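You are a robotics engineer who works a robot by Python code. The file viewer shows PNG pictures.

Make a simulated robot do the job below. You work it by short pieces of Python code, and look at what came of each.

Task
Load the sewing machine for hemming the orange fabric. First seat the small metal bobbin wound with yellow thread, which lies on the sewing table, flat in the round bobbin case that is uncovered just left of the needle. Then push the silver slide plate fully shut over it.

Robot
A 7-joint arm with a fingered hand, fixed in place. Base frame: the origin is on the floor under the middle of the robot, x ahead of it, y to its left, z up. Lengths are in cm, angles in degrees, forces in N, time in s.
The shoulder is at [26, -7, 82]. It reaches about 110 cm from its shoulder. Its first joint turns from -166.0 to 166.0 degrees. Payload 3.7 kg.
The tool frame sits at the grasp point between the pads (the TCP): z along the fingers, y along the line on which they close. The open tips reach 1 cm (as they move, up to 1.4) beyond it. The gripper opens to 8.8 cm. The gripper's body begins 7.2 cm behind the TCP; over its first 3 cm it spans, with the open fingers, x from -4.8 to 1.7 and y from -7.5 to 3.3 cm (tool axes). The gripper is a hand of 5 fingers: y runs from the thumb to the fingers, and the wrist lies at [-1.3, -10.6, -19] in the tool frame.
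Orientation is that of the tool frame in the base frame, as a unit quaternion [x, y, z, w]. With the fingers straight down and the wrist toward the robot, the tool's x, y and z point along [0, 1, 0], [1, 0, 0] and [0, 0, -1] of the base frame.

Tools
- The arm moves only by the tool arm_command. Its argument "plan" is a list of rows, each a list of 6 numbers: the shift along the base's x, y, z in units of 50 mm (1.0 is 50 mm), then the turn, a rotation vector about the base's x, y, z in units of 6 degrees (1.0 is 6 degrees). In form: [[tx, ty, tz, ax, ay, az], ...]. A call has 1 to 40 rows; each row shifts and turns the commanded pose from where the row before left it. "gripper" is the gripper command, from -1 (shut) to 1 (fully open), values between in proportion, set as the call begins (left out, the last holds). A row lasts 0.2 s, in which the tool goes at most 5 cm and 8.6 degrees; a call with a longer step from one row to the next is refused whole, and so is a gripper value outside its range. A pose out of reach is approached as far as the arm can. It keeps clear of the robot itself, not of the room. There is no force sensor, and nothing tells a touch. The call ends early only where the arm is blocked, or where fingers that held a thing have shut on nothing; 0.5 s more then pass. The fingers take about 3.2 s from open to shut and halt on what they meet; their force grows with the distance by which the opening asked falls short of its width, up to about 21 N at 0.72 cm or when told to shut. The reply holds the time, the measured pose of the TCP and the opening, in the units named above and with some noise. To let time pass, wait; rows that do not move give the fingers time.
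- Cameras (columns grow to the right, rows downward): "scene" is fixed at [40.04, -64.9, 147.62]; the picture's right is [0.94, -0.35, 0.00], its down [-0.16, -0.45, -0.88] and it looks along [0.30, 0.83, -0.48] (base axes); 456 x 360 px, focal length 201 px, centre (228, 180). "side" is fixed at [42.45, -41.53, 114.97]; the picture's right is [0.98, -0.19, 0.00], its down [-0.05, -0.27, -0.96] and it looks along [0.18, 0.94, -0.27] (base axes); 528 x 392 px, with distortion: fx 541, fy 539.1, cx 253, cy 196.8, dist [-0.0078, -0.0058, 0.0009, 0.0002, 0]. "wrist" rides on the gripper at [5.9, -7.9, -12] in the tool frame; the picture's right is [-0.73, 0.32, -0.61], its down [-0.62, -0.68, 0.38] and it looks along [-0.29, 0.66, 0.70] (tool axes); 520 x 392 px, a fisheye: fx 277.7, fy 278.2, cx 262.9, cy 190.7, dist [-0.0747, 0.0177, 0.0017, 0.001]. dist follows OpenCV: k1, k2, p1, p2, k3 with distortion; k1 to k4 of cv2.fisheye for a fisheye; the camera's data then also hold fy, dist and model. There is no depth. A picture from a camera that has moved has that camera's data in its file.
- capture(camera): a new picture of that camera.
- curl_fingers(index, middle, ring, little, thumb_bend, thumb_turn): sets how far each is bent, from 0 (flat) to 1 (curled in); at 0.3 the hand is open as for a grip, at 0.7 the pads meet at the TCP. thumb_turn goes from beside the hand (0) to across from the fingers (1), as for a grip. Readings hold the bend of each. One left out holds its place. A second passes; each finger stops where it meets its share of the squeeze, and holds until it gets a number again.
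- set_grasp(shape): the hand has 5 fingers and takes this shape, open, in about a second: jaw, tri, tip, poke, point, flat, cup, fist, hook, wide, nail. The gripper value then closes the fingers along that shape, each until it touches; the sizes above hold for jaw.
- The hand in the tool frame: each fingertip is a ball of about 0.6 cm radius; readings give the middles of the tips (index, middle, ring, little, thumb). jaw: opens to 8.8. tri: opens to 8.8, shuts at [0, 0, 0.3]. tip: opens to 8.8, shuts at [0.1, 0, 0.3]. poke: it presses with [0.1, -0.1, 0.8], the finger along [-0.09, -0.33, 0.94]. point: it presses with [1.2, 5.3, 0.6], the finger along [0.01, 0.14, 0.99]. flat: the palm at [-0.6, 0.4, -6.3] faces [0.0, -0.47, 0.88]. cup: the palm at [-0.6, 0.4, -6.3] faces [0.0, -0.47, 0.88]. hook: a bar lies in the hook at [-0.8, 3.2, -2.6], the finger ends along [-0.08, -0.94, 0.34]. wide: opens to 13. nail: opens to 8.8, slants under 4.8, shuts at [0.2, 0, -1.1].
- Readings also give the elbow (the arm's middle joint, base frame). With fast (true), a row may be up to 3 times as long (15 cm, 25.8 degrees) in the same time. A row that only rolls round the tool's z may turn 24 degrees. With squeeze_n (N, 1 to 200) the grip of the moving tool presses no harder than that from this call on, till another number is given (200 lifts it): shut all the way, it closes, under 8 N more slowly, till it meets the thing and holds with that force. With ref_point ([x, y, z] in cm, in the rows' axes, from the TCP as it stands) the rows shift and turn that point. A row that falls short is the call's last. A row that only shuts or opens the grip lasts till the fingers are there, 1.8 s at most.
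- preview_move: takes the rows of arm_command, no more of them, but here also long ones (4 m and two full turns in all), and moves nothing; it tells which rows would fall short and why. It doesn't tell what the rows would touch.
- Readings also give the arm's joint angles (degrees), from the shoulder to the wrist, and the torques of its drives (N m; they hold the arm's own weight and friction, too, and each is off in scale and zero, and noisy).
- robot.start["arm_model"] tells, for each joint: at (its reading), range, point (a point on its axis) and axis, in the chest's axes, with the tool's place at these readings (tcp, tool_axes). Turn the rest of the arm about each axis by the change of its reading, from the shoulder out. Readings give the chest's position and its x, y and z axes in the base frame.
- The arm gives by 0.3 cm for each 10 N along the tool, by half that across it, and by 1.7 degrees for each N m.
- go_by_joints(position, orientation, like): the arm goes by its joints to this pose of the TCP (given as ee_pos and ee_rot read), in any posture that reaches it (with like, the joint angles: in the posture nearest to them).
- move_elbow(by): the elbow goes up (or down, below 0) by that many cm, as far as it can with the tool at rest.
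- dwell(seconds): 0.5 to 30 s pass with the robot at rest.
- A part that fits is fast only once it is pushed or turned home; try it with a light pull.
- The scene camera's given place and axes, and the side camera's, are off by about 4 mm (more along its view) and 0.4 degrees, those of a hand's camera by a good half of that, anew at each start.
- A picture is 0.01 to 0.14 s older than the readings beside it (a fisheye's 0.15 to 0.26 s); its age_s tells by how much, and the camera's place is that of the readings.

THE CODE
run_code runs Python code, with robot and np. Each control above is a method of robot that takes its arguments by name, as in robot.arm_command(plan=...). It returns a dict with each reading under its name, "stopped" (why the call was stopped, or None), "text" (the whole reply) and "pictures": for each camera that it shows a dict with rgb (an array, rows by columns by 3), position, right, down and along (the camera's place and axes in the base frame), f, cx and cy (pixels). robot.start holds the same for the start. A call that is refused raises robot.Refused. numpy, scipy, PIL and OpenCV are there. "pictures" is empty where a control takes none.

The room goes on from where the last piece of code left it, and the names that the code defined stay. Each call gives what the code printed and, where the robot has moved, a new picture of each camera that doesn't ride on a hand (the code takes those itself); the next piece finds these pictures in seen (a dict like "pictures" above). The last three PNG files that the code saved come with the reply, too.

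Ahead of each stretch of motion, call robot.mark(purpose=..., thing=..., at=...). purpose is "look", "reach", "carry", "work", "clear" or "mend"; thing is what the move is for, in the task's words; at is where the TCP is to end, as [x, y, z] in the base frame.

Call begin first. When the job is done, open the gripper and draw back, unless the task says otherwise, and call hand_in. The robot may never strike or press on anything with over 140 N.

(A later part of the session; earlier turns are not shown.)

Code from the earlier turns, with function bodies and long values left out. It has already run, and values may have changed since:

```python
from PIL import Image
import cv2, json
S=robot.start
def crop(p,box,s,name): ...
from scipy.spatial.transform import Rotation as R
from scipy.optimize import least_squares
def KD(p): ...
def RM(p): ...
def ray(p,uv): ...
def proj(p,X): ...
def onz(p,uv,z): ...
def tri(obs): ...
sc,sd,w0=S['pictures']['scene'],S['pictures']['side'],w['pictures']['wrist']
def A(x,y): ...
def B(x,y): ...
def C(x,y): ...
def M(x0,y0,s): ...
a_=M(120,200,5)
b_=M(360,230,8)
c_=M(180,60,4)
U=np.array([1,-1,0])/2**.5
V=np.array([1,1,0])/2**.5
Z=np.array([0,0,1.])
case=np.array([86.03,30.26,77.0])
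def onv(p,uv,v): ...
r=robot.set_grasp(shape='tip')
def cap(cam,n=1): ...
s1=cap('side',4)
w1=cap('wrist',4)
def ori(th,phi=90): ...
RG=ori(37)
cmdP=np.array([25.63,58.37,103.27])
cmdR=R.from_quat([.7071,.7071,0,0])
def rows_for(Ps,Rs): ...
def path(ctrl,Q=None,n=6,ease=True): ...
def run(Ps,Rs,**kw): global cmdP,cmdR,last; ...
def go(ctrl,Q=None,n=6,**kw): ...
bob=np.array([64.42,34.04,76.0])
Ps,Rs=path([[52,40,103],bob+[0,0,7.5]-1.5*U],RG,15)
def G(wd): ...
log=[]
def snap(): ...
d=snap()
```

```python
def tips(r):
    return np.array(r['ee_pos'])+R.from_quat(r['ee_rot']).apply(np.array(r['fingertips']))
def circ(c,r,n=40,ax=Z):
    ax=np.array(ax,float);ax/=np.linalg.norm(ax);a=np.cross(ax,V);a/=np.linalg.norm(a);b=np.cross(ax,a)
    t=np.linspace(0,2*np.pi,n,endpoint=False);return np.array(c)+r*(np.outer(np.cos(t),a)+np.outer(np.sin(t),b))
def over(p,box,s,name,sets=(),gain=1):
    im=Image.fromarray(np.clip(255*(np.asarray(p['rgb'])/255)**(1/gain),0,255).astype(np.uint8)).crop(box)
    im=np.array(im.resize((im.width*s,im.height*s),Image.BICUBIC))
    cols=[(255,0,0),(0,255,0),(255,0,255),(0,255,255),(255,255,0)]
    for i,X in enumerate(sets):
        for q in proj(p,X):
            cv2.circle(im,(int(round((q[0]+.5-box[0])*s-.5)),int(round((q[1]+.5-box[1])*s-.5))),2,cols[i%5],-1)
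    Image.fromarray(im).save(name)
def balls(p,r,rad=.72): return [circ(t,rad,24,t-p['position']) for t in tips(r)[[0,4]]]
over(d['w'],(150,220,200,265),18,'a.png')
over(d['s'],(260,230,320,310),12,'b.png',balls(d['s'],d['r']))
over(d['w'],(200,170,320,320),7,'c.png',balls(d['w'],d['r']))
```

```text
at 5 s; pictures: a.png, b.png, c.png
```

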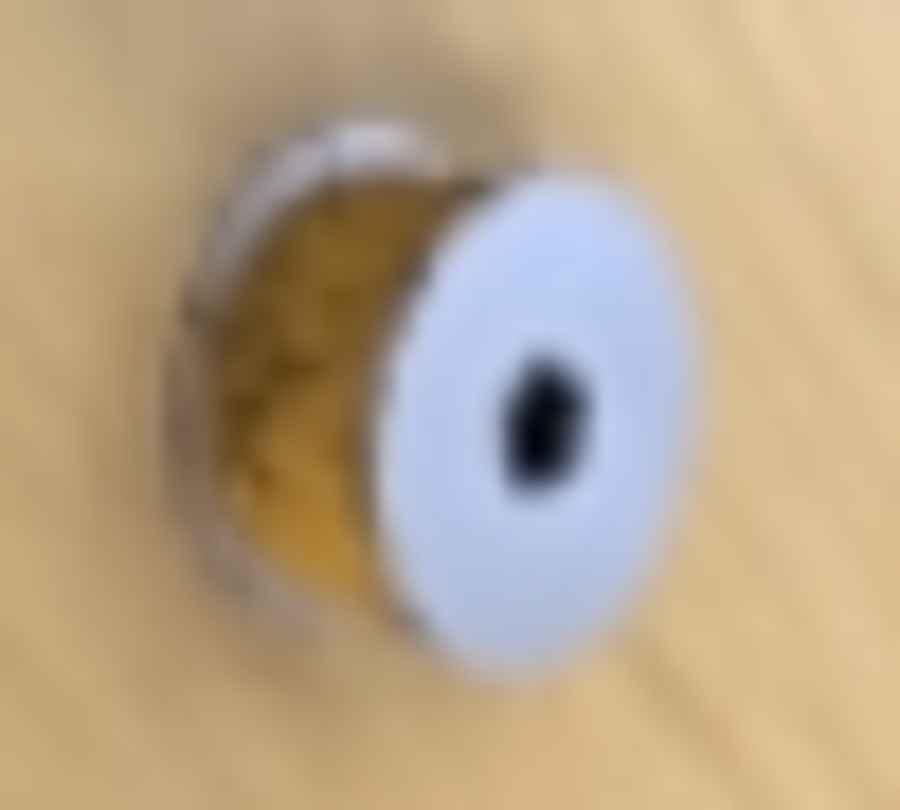

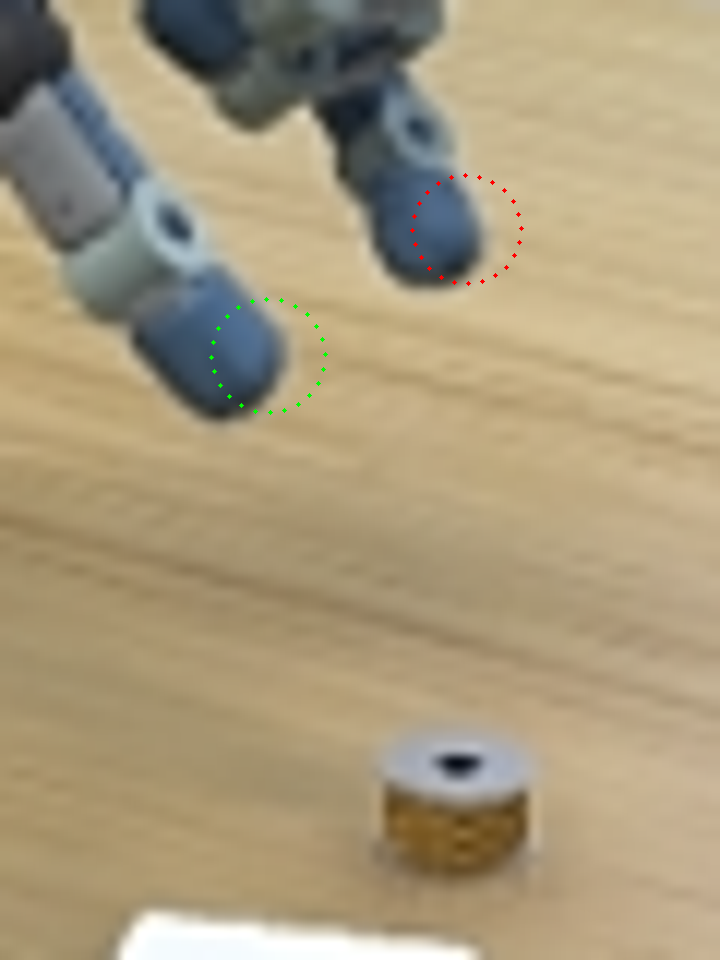

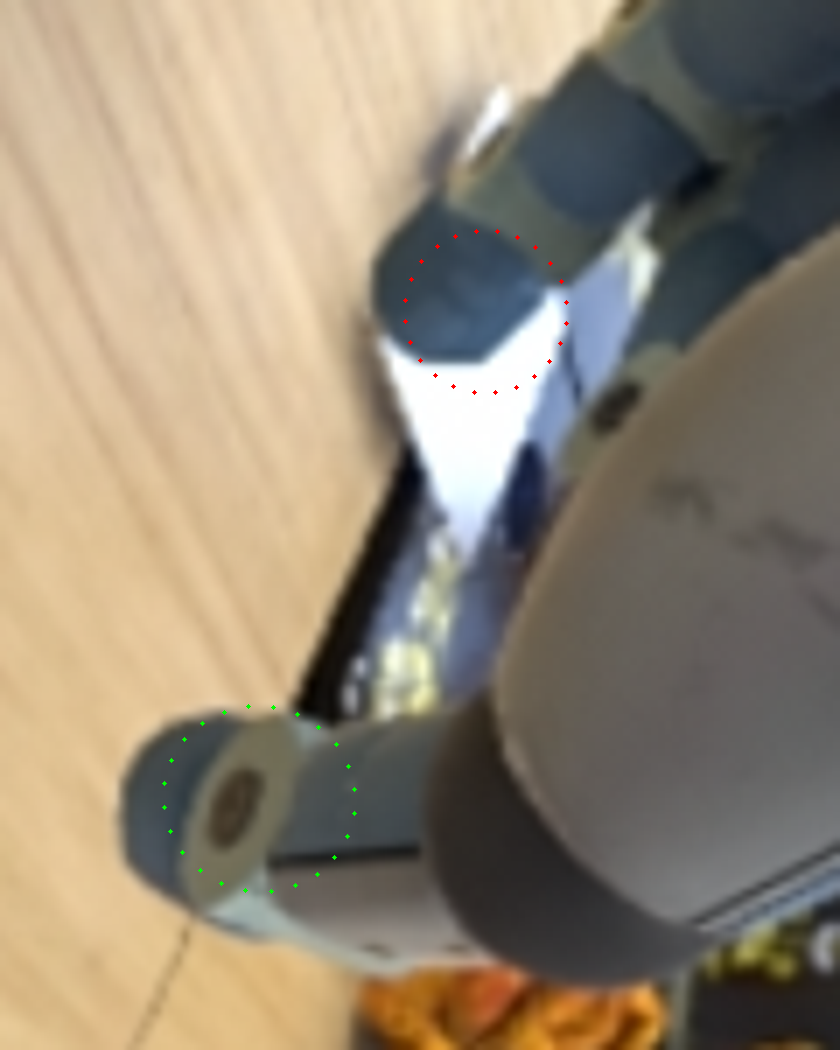

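```python
r1={k:v for k,v in r.items() if k!='pictures'}
over(s1,(0,90,90,130),11,'t1.png',balls(s1,r1))
over(d['s'],(255,285,345,330),11,'t2.png')
def stack(ns,name,h=False):
    ims=[Image.open(n) for n in ns]
    W,H=(sum(i.width for i in ims),max(i.height for i in ims)) if h else (max(i.width for i in ims),sum(i.height for i in ims))
    o=Image.new('RGB',(W,H));k=0
    for i in ims:o.paste(i,(k,0) if h else (0,k));k+=i.width if h else i.height
    o.save(name)
import os
def fin(ns,name,h=False):
    stack(ns,name,h);[os.remove(n) for n in ns]
fin(['t1.png','t2.png'],'a.png')
over(w1,(250,160,300,210),10,'t1.png',balls(w1,r1));over(w1,(190,300,240,350),10,'t2.png',balls(w1,r1));fin(['t1.png','t2.png'],'b.png',True)
over(d['w'],(100,270,180,345),10,'c.png')
```

```text
at 5 s; pictures: a.png, b.png, c.png
```

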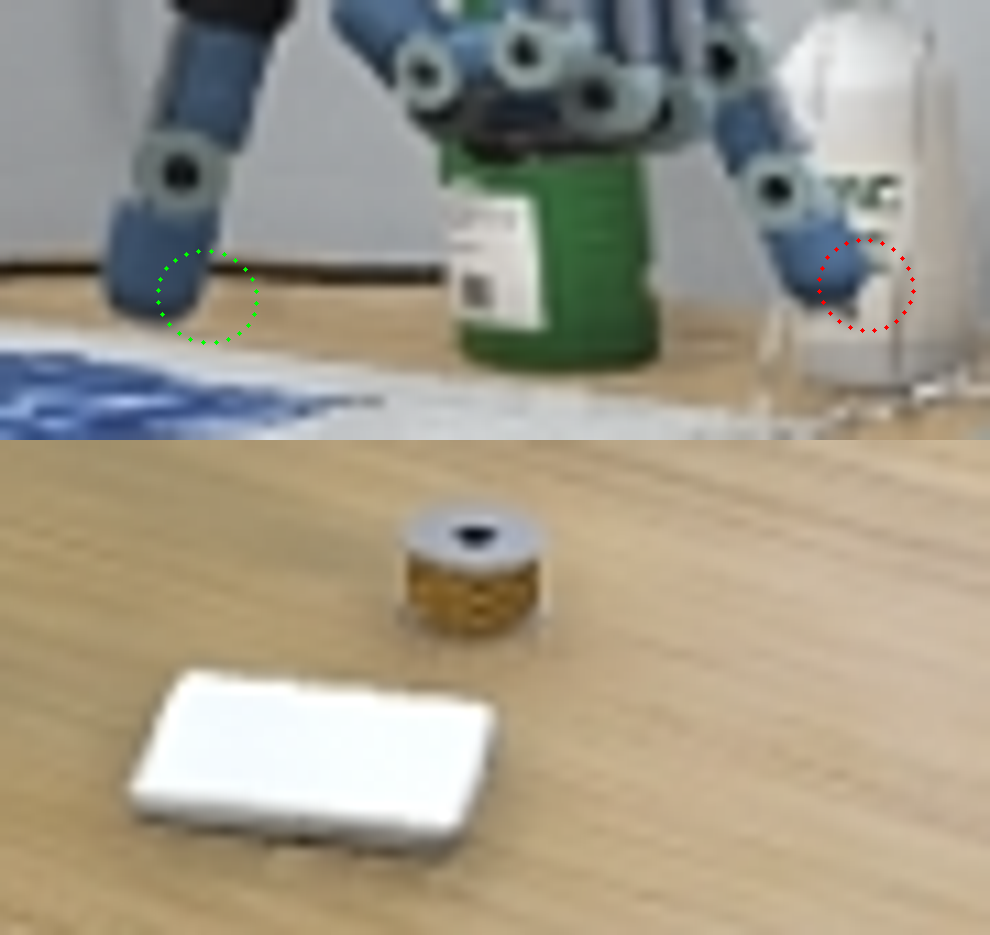

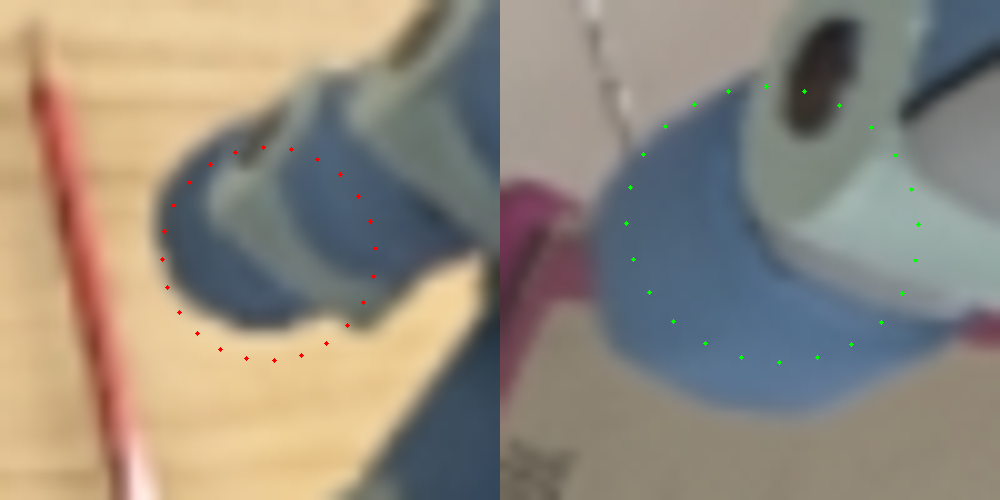

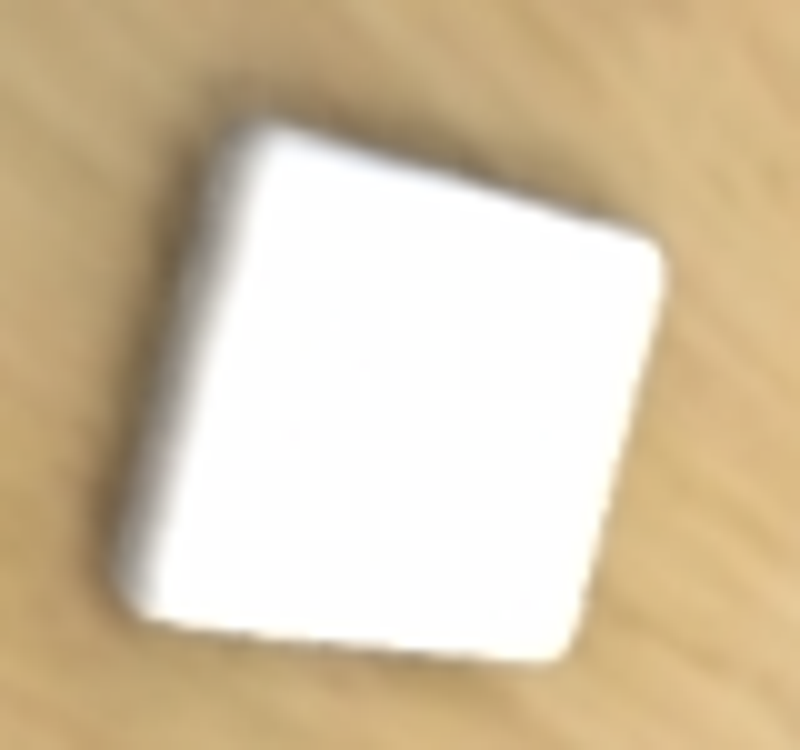

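```python
views={0:dict(w=w0,r=S),1:dict(w=w1,r=r1),2:log[0]}
obs=[] # (cam, view, name, uv, sigma)
def add(cam,v,name,uv,s=.6): obs.append((cam,v,name,np.array(uv,float),s))
for i,(u,v) in enumerate([((182,368),(245,697)),((247,389),(300,690)),((720,143),(142,141)),((667,131),(94,136)),((600,284),(294,402)),((245,436),(361,738))]):
    add('s',0,'r%d'%i,a_(*u));add('w',0,'r%d'%i,c_(*v))
m=M(255,285,11);m2=M(100,270,10)
for i,(u,v) in enumerate([((183,668),(262,118)),((500,706),(672,240)),((455,832),(570,667)),((127,802),(135,620))]):
    add('s',0,'ch%d'%i,m(u[0],u[1]-440));add('w',2,'ch%d'%i,m2(*v),1)
add('s',0,'bob',m(475,535-440),.25);add('w',2,'bob',M(150,220,18)(545,426),.3)
m=M(200,170,7)
add('s',0,'case',b_(603,502),.3);add('w',2,'case',m(525,498),1)
add('s',0,'pl3',b_(462,528));add('w',2,'pl3',m(468,570),1)
add('s',0,'pl1',b_(245,343));add('w',2,'pl1',m(500,85),1)
add('s',0,'pl2',b_(557,415));add('w',2,'pl2',m(563,287),1.5)
add('w',2,'T0',m(451,284),2);add('w',2,'T4',m(220,810),2.5)
m=M(260,230,12);add('s',2,'T0',m(428,234));add('s',2,'T4',m(223,358))
m=M(0,90,11);add('s',1,'T0',m(824,263));add('s',1,'T4',m(153,274))
add('w',1,'T0',M(250,160,10)(258,226),2);add('w',1,'T4',M(190,300,10)(255,262),3)
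def adj(p,x):
    q=dict(p);Rm=RM(p);q['position']=p['position']+Rm.T@x[:3]
    Rn=R.from_rotvec(np.radians(x[3:6])).as_matrix().T@Rm;q['right'],q['down'],q['along']=Rn;return q
def shift(p,c,x):
    q=dict(p);Q=R.from_rotvec(np.radians(x[3:6]));q['position']=c+Q.apply(p['position']-c)+x[:3]
    q['right'],q['down'],q['along']=Q.apply(RM(p));return q
def BA(verbose=True):
    global SD,WC,PT,XW,DX
    names=sorted({o[2] for o in obs if o[2][0]!='T'});vs=sorted(views)
    X0=[tri([((sd if o[0]=='s' else views[o[1]]['w']),o[3]) for o in obs if o[2]==n])[0] for n in names]
    def un(x):
        dx={v:x[12+6*i:18+6*i] for i,v in enumerate(vs)}
        return adj(sd,x[:6]),{v:shift(adj(views[v]['w'],x[6:12]),np.array(views[v]['r']['ee_pos']),dx[v]) for v in vs},dict(zip(names,x[12+6*len(vs):].reshape(-1,3))),dx
    def f(x,pr=False):
        s,ws,P,dx=un(x);e=[x[:6]/[.4,.4,.6,.4,.4,.4],x[6:12]/[.2,.2,.3,.25,.25,.25]]+[dx[v]/[.07,.07,.07,.1,.1,.1] for v in vs]
        for cam,v,n,uv,sg in obs:
            X=tips(views[v]['r'])[int(n[1])]+dx[v][:3] if n[0]=='T' else P[n]
            ee=proj(s if cam=='s' else ws[v],X)[0]-uv;e.append(ee/sg)
            if pr and np.abs(ee/sg).max()>1.2:print(cam,v,n,ee)
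        e.append([(P['r%d'%i][2]-P['r0'][2])/.05 for i in (1,2,3)]+[(P['ch%d'%i][2]-P['ch0'][2])/.05 for i in (1,2,3)]+[(P[n][2]-P['pl3'][2])/.03 for n in names if n[:2]=='pl'])
        return np.concatenate(e)
    o=least_squares(f,np.concatenate([np.zeros(12+6*len(vs))]+X0));f(o.x,True)
    SD,WC,PT,DX=un(o.x);XW=o.x[6:12];print('side',o.x[:6],'wrist',XW,'cost',o.cost)
    if verbose:
        for n in names:print(n,PT[n])
        print(DX)
BA()
bt=PT['bob']
over(WC[2],(150,220,200,265),18,'a.png',[circ(bt,1.025),circ(bt-[0,0,1.17],1.025)])
def SS(p): q=dict(SD);q['rgb']=p['rgb'];return q
over(SS(d['s']),(285,285,310,307),30,'b.png',[circ(bt,1.025),circ(bt-[0,0,1.17],1.025)])
```

```text
s 0 pl2 [-0.09 -0.72]
w 2 pl2 [0.63 1.93]
w 2 T0 [2.13 2.55]
side [ 0.1  -0.08  0.4  -0.1   0.29 -0.24] wrist [ 0.15  0.11  0.42 -0.05  0.1  -0.01] cost 11.105586508522412
bob [64.93 33.73 77.18]
case [87.04 31.01 76.64]
ch0 [60.16 31.65 76.54]
ch1 [64.18 29.77 76.55]
ch2 [62.66 26.49 76.56]
ch3 [58.63 28.35 76.51]
pl1 [83.2  39.33 76.77]
pl2 [88.24 35.08 76.75]
pl3 [83.52 30.14 76.76]
r0 [43.22 48.06 76.14]
r1 [45.37 45.77 76.14]
r2 [67.06 68.19 76.15]
r3 [64.98 70.28 76.13]
r4 [59.02 52.8  76.32]
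r5 [45.17 41.9  76.23]
{0: array([ 0.01,  0.  , -0.  , -0.  ,  0.  ,  0.01]), 1: array([-0.01, -0.  ,  0.02,  0.  ,  0.  , -0.01]), 2: array([-0.01, -0.01, -0.02,  0.  , -0.01, -0.01])}
at 5 s; pictures: a.png, b.png
```

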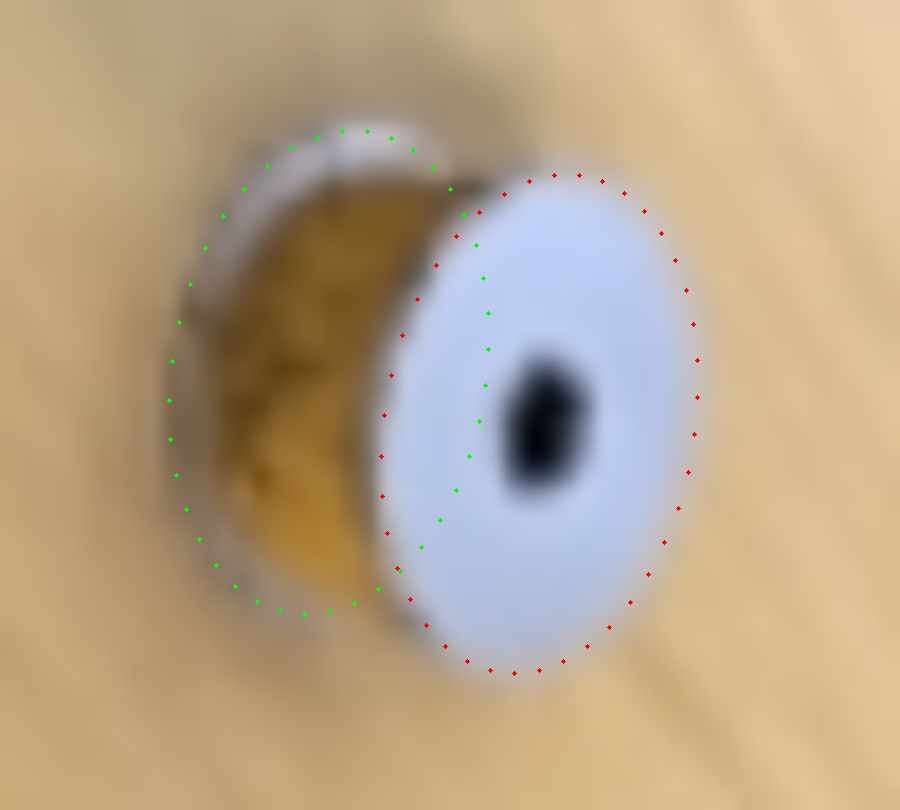

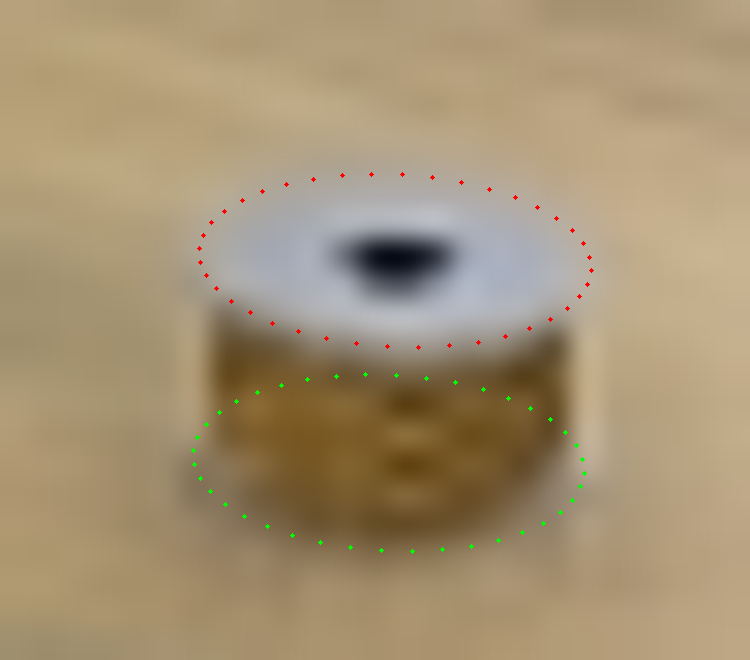

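```python
pc=np.array([0,-.06,.3])
tgt=np.array([bt[0],bt[1],76.9])-RG.apply(pc);print(tgt)
robot.mark(purpose='reach',thing='small metal bobbin wound with yellow thread',at=tgt.tolist())
go([tgt+[0,0,3],tgt],n=7,gripper=G(3.2))
d=snap();views[3]=d
def WW(p): return adj(p,XW)
print(tips(d['r']))
cs=[circ(bt,1.04),circ(bt-[0,0,1.17],1.04)]
over(WW(d['w']),(200,190,310,310),8,'a.png',cs+balls(WW(d['w']),d['r']))
over(SS(d['s']),(270,270,325,315),18,'b.png',cs+balls(SD,d['r']))
```

```text
[64.85 33.9  77.14]
time: 6.7
ee_pos: [64.73, 33.86, 77.33]
ee_rot: [0.362, 0.877, -0.124, 0.291]
width: 2.99
shape: tip
bend: [0.54, 0.93, 0.95, 0.96, 0.56, 1.0]
fingertips: [[-0.03, 2.16, 0.44], [-0.61, -0.37, -3.88], [-2.1, -0.54, -4.67], [-3.06, -0.72, -5.09], [-0.04, -2.3, 0.21]]
joint angles: [-69.0, 20.0, -11.1, 124.6, -88.5, 34.4, 78.9]
joint torques: [-0.24, -14.5, 0.51, -6.19, -0.28, 0.34, -0.1]
elbow: [33.62, 11.28, 124.32]
joints allow a turn about the tool's z of: [210.0, -20.0]
chest position: [26.03, 0.05, 81.92]
chest axes: [[1.0, 0.0, -0.0009], [0.0, 1.0, -0.0005], [0.0009, 0.0005, 1.0]]
stopped None cmd [64.85 33.9  77.14] err [-0.12 -0.04  0.19] [-0.19  0.36  0.01]
[[66.46 35.18 76.98]
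 [63.18 34.92 80.8 ]
 [63.58 34.3  82.33]
 [63.82 33.81 83.24]
 [63.22 32.12 77.2 ]]
at 7 s; pictures: scene, side, a.png, b.png
```

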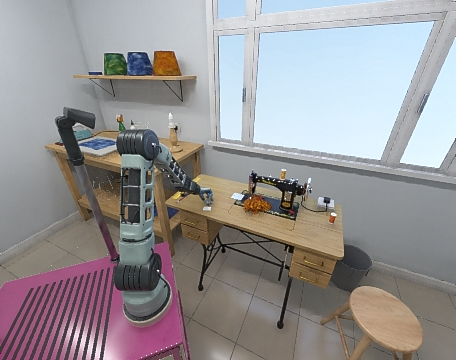

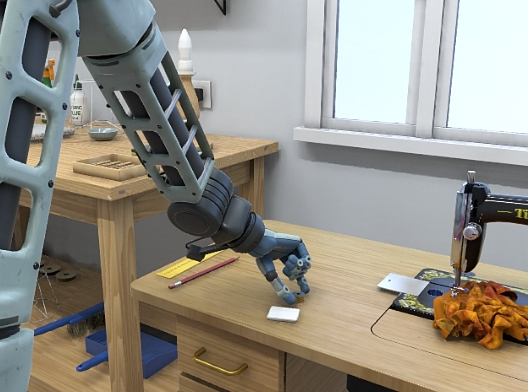

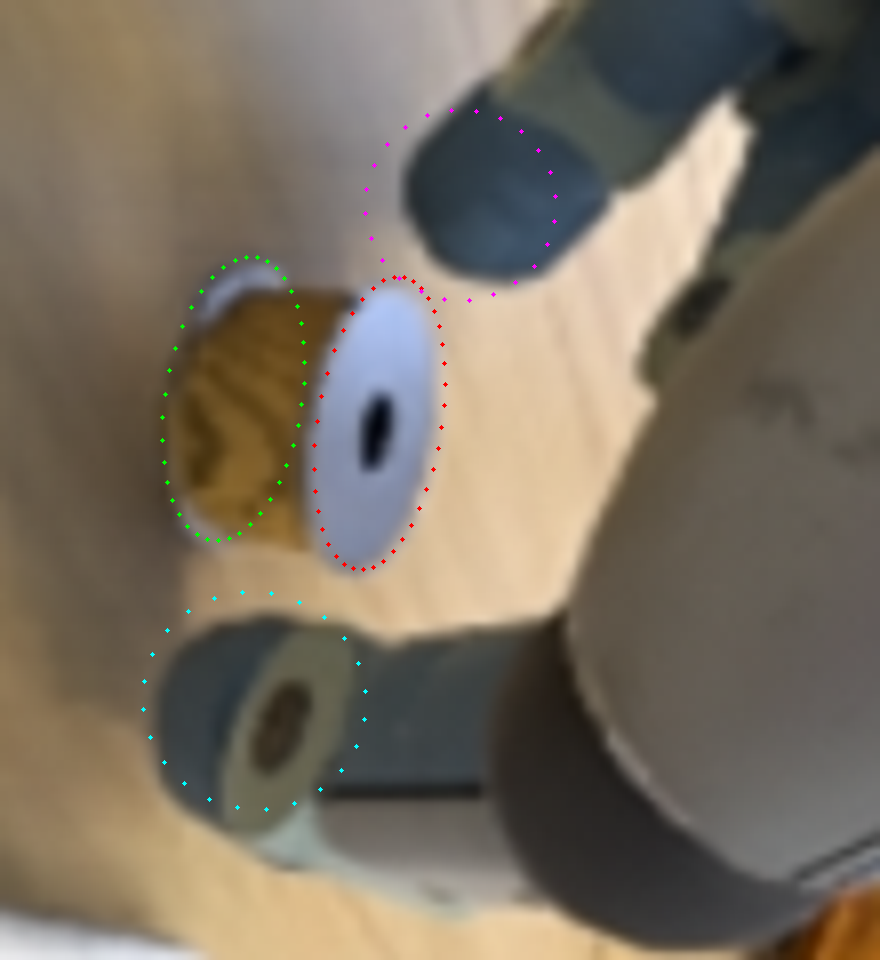

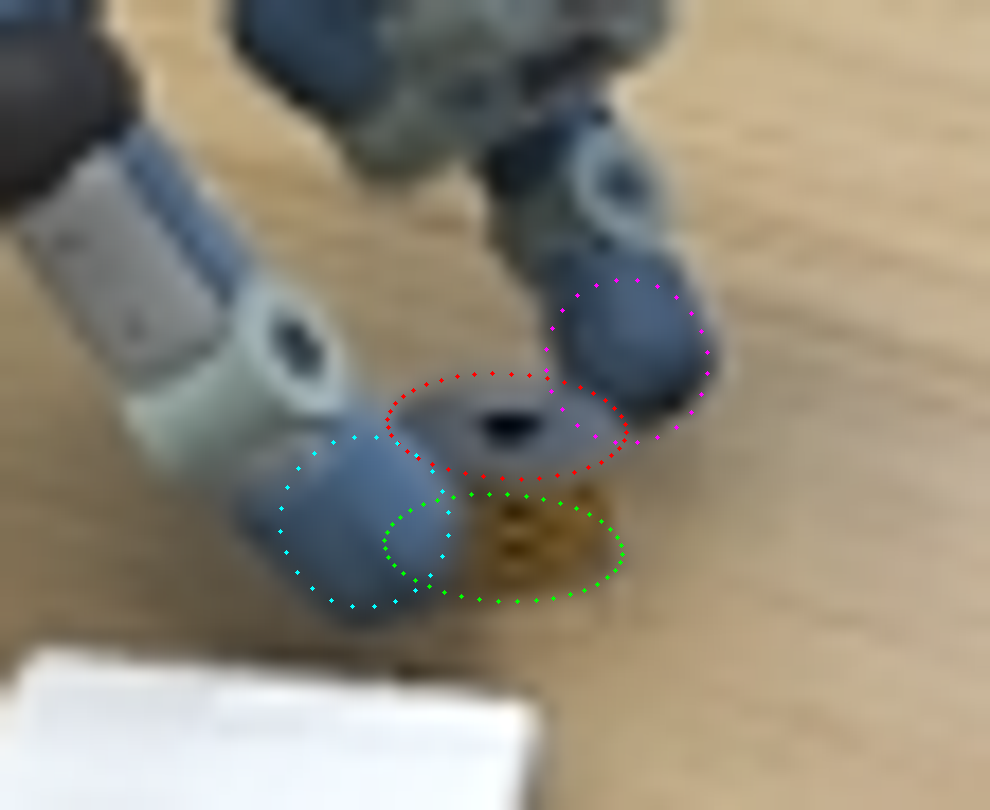

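```python
mw=M(200,190,8);ms=M(270,270,18)
add('w',3,'bob',mw(377,431),.3)
add('w',3,'T0',mw(497,190),2.5);add('w',3,'T4',mw(275,733),2.5);add('s',3,'T0',ms(635,340),.8);add('s',3,'T4',ms(372,533),.8)
BA(False);bt=PT['bob'];print(bt,DX[3],PT['case'])
def uvz(X): return np.array([X@U,X@V,X[2]])
for a,b in [((497,190),(635,340)),((275,733),(372,533))]:
    X,e=tri([(WC[3],mw(*a)),(SD,ms(*b))]);print(uvz(X-bt),e)
```

```text
s 0 pl2 [-0.09 -0.72]
w 2 pl2 [0.67 1.94]
w 2 T0 [2.86 2.8 ]
w 3 T0 [-3.82  2.18]
w 3 T4 [-1.83 -3.45]
s 3 T4 [-0.04 -1.01]
side [ 0.1  -0.08  0.42 -0.12  0.27 -0.17] wrist [ 0.11  0.09  0.47 -0.09  0.08  0.  ] cost 15.855152982439915
[64.89 33.73 77.14] [ 0.02  0.02  0.02  0.    0.   -0.  ] [86.99 30.99 76.59]
[0.05 2.31 0.  ] [array([-1.1,  0.3]), array([ 0.1, -0.4])]
[ 0.1  -2.44  0.1 ] [array([-1.7,  0.4]), array([ 0.3, -0.5])]
at 7 s; pictures: none, as the robot has not moved
```

```python
tgt=cmdP+[0,0,-.33]-.03*U+.04*V
robot.mark(purpose='reach',thing='small metal bobbin wound with yellow thread',at=tgt.tolist())
go([tgt],n=1)
go([tgt],n=1,gripper=-1,squeeze_n=5)
d=snap()
print(tips(d['r']))
cs=[circ(bt,1.04),circ(bt-[0,0,1.17],1.04)]
over(WW(d['w']),(200,190,310,310),8,'a.png',cs)
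over(SS(d['s']),(270,270,325,315),18,'b.png',cs)
```

```text
time: 7.2
ee_pos: [64.79, 33.92, 76.98]
ee_rot: [0.362, 0.877, -0.123, 0.292]
width: 2.99
shape: tip
bend: [0.54, 0.93, 0.95, 0.96, 0.56, 1.0]
fingertips: [[-0.03, 2.16, 0.44], [-0.61, -0.37, -3.88], [-2.1, -0.54, -4.67], [-3.06, -0.72, -5.09], [-0.04, -2.3, 0.21]]
joint angles: [-69.1, 20.3, -11.0, 124.6, -89.0, 34.4, 79.6]
joint torques: [-0.46, -15.12, 0.32, -6.25, -0.29, 0.32, -0.16]
elbow: [34.02, 11.43, 124.65]
joints allow a turn about the tool's z of: [210.0, -20.0]
chest position: [26.03, 0.05, 81.92]
chest axes: [[1.0, 0.0, -0.0009], [0.0, 1.0, -0.0005], [0.0009, 0.0005, 1.0]]
stopped None cmd [64.86 33.95 76.81] err [-0.07 -0.03  0.17] [-0.13  0.22  0.06]
time: 8.5
ee_pos: [64.79, 33.91, 76.98]
ee_rot: [0.362, 0.877, -0.123, 0.292]
width: 1.38
shape: tip
bend: [0.63, 0.96, 0.97, 0.98, 0.62, 1.0]
fingertips: [[0.02, 1.19, 0.31], [-0.72, -0.23, -4.34], [-2.18, -0.59, -5.0], [-3.02, -0.65, -5.42], [0.03, -1.61, 0.35]]
joint angles: [-69.1, 20.3, -11.0, 124.6, -89.0, 34.4, 79.6]
joint torques: [-0.33, -14.41, 0.39, -6.34, -0.31, 0.39, -0.3]
elbow: [34.02, 11.43, 124.65]
joints allow a turn about the tool's z of: [210.0, -20.0]
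chest position: [26.02, 0.05, 81.92]
chest axes: [[1.0, 0.0, -0.0009], [0.0, 1.0, -0.0005], [0.0009, 0.0005, 1.0]]
stopped None cmd [64.86 33.95 76.81] err [-0.07 -0.04  0.17] [-0.13  0.22  0.06]
[[65.75 34.63 76.72]
 [63.2  35.19 80.88]
 [63.5  34.4  82.29]
 [63.75 34.06 83.13]
 [63.78 32.64 76.69]]
at 9 s; pictures: scene, side, a.png, b.png
```

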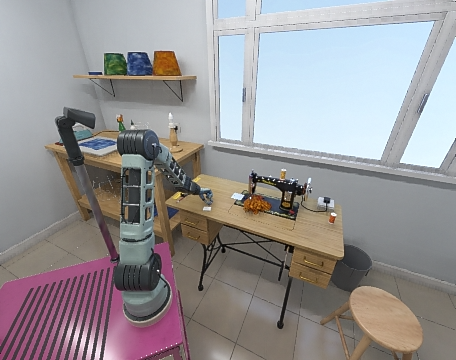

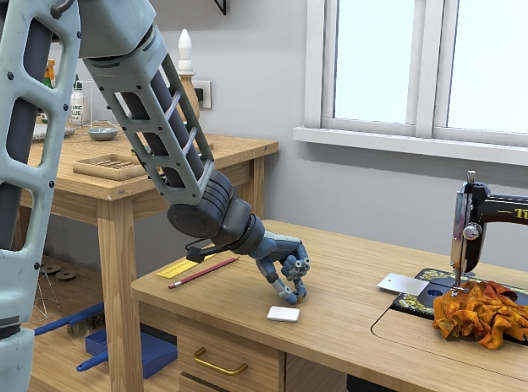

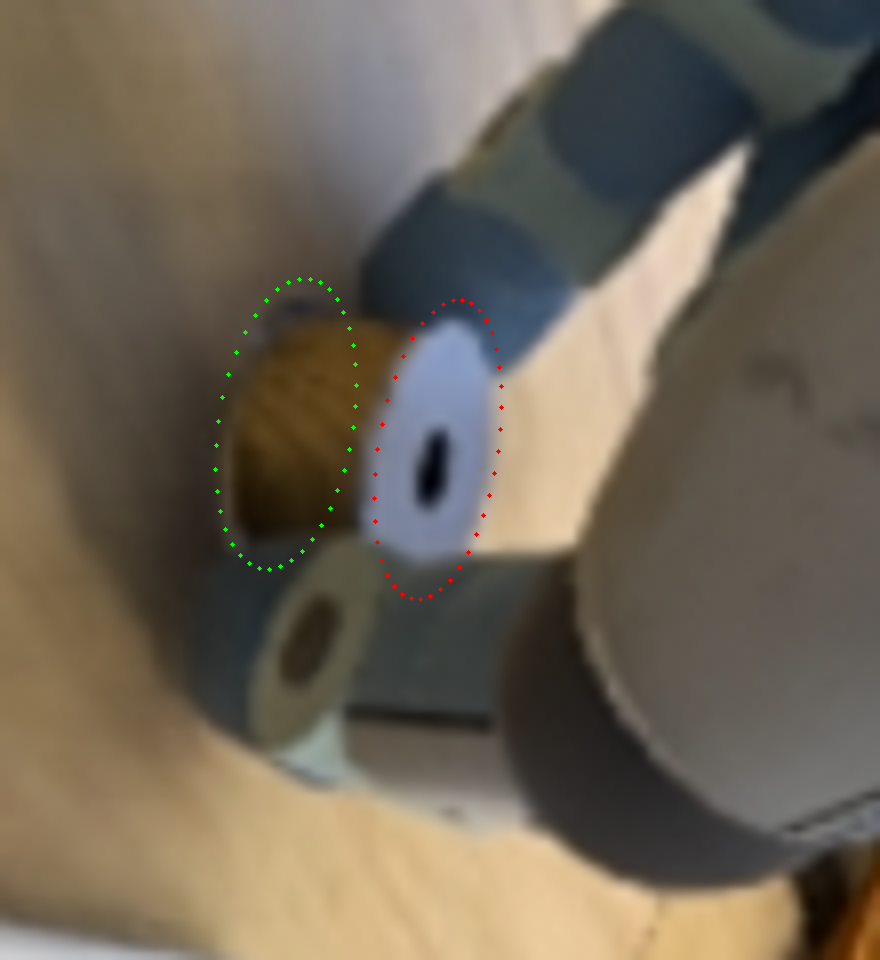

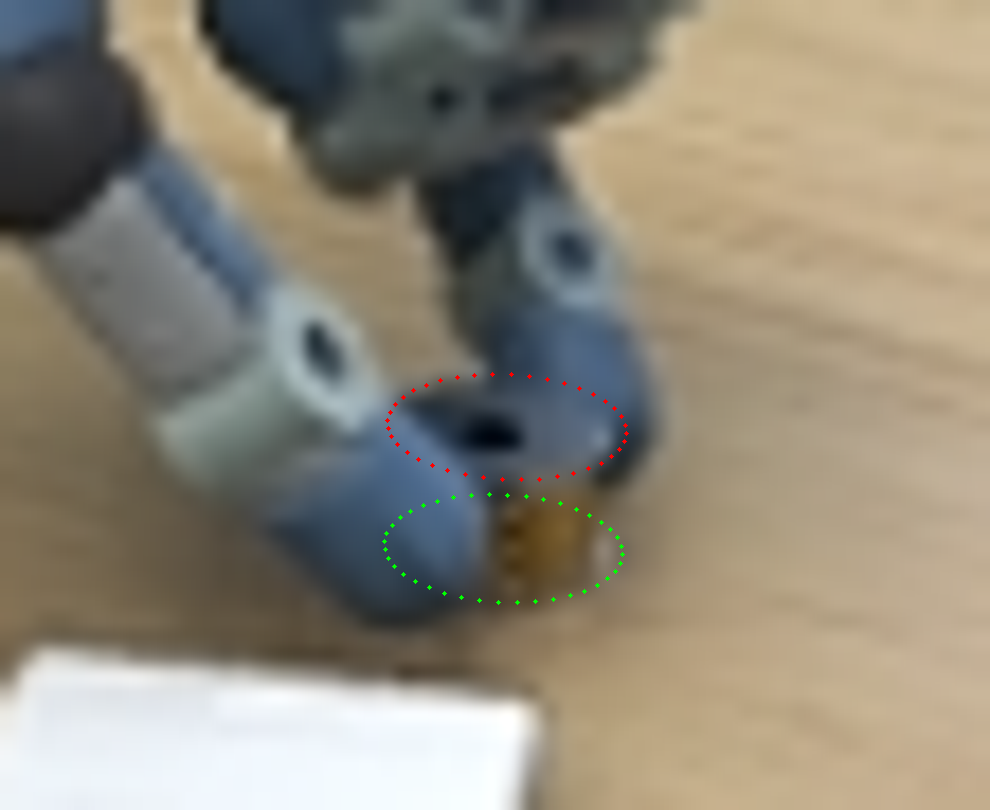

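```python
X,e=tri([(WW(d['w']),mw(433,467)),(SD,ms(492,435))]);print(X,e)
off=X-cmdP   # bobbin top centre relative to the commanded TCP
case=PT['case'].copy()
tgt=case+[0,0,1.17+1.9]-1.5*U-off;print(tgt)
robot.mark(purpose='carry',thing='small metal bobbin wound with yellow thread',at=(case+[0,0,1.1]-off).tolist())
go([cmdP+[0,0,7],tgt-7*U+[0,0,3],tgt],n=14)
d=snap();views[4]=d
cs=[circ(cmdP+off,1.04),circ(cmdP+off-[0,0,1.17],1.04),circ(case,1.2)]
over(WW(d['w']),(170,180,310,310),7,'a.png',cs)
over(SS(d['s']),(395,245,475,310),13,'b.png',cs)
crop(d['w'],(0,0,520,392),2,'c.png')
```

```text
[64.74 33.63 77.13] [array([-0.3,  0.1]), array([ 0.1, -0.1])]
[86.04 32.37 79.34]
time: 11.8
ee_pos: [86.11, 32.38, 79.54]
ee_rot: [0.362, 0.877, -0.124, 0.291]
width: 1.16
shape: tip
bend: [0.62, 0.97, 0.98, 1.0, 0.62, 1.0]
fingertips: [[0.05, 1.16, 0.45], [-0.65, -0.29, -4.42], [-2.12, -0.58, -5.09], [-3.12, -0.62, -5.61], [0.03, -1.61, 0.35]]
joint angles: [-52.5, 30.1, -15.4, 103.3, -77.6, 19.6, 53.4]
joint torques: [-0.1, -19.19, -0.68, -7.79, -0.17, 0.18, -0.12]
elbow: [43.06, 13.71, 120.5]
joints allow a turn about the tool's z of: [200.0, 0.0]
chest position: [26.04, 0.05, 81.92]
chest axes: [[1.0, 0.0, -0.0011], [0.0, 1.0, -0.0005], [0.0011, 0.0005, 1.0]]
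stopped None cmd [86.04 32.37 79.34] err [0.07 0.01 0.2 ] [-0.19  0.36  0.01]
at 12 s; pictures: scene, side, a.png, b.png, c.png
```

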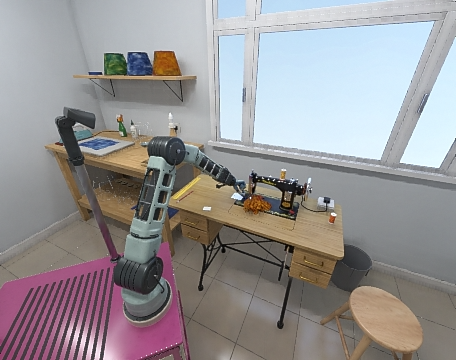

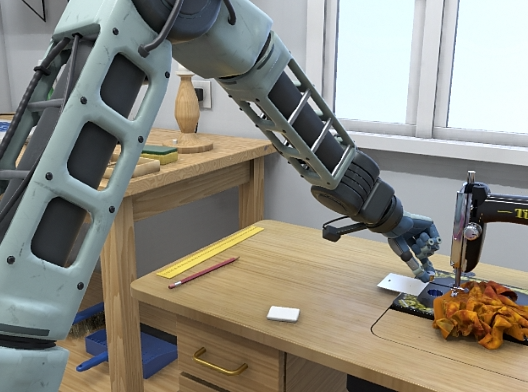

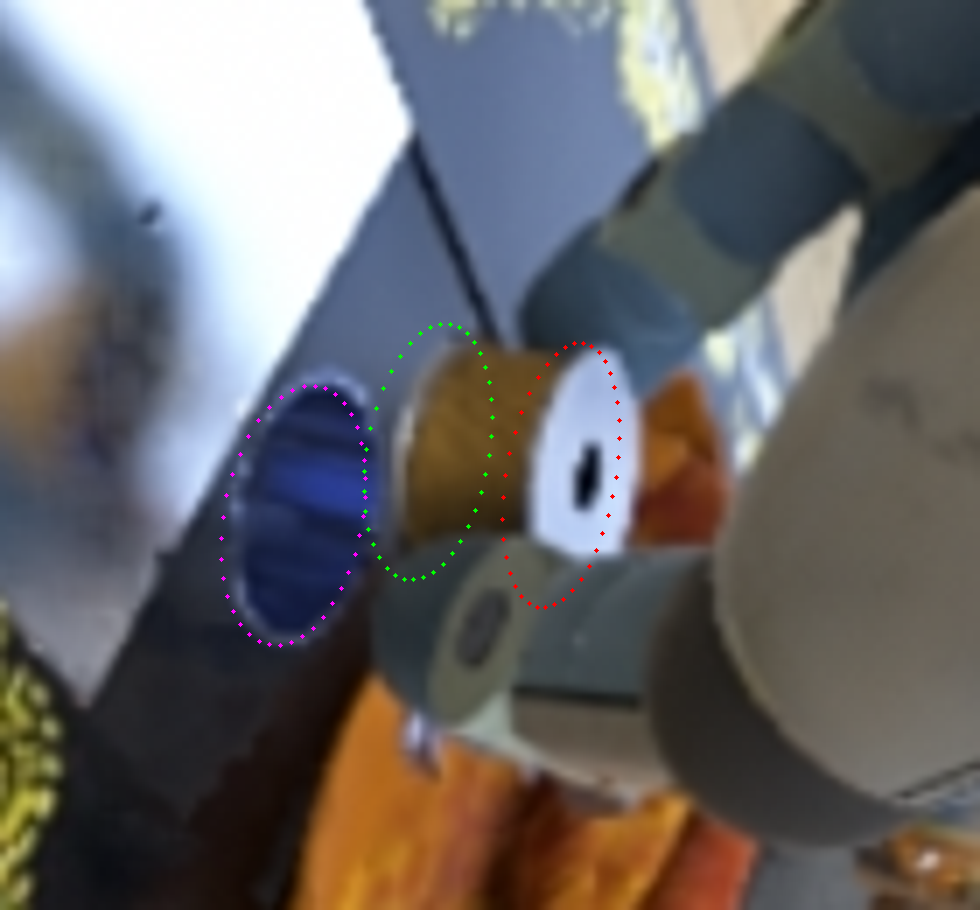

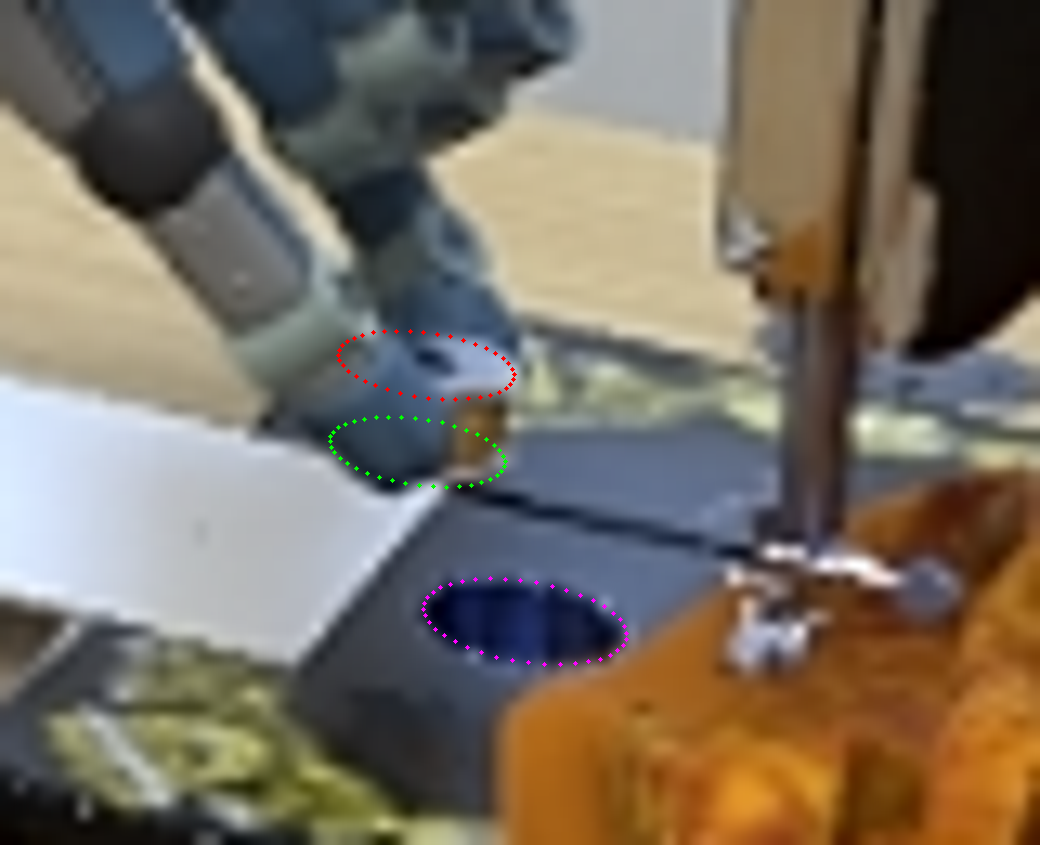

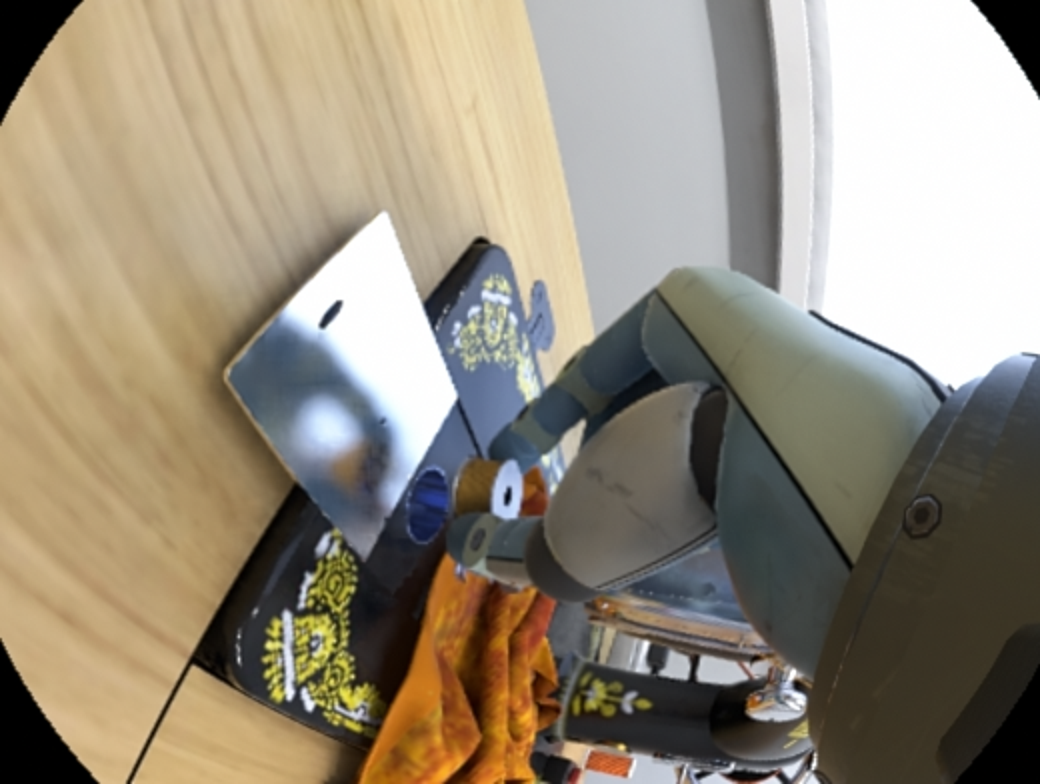

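```python
d['w']=cap('wrist',12);d['s']=cap('side',12)
over(d['w'],(195,222,270,278),14,'a.png',gain=1.4)
over(d['s'],(415,262,455,302),24,'b.png',gain=1.3)
over(d['w'],(100,95,245,290),5,'c.png')
```

```text
at 12 s; pictures: a.png, b.png, c.png
```

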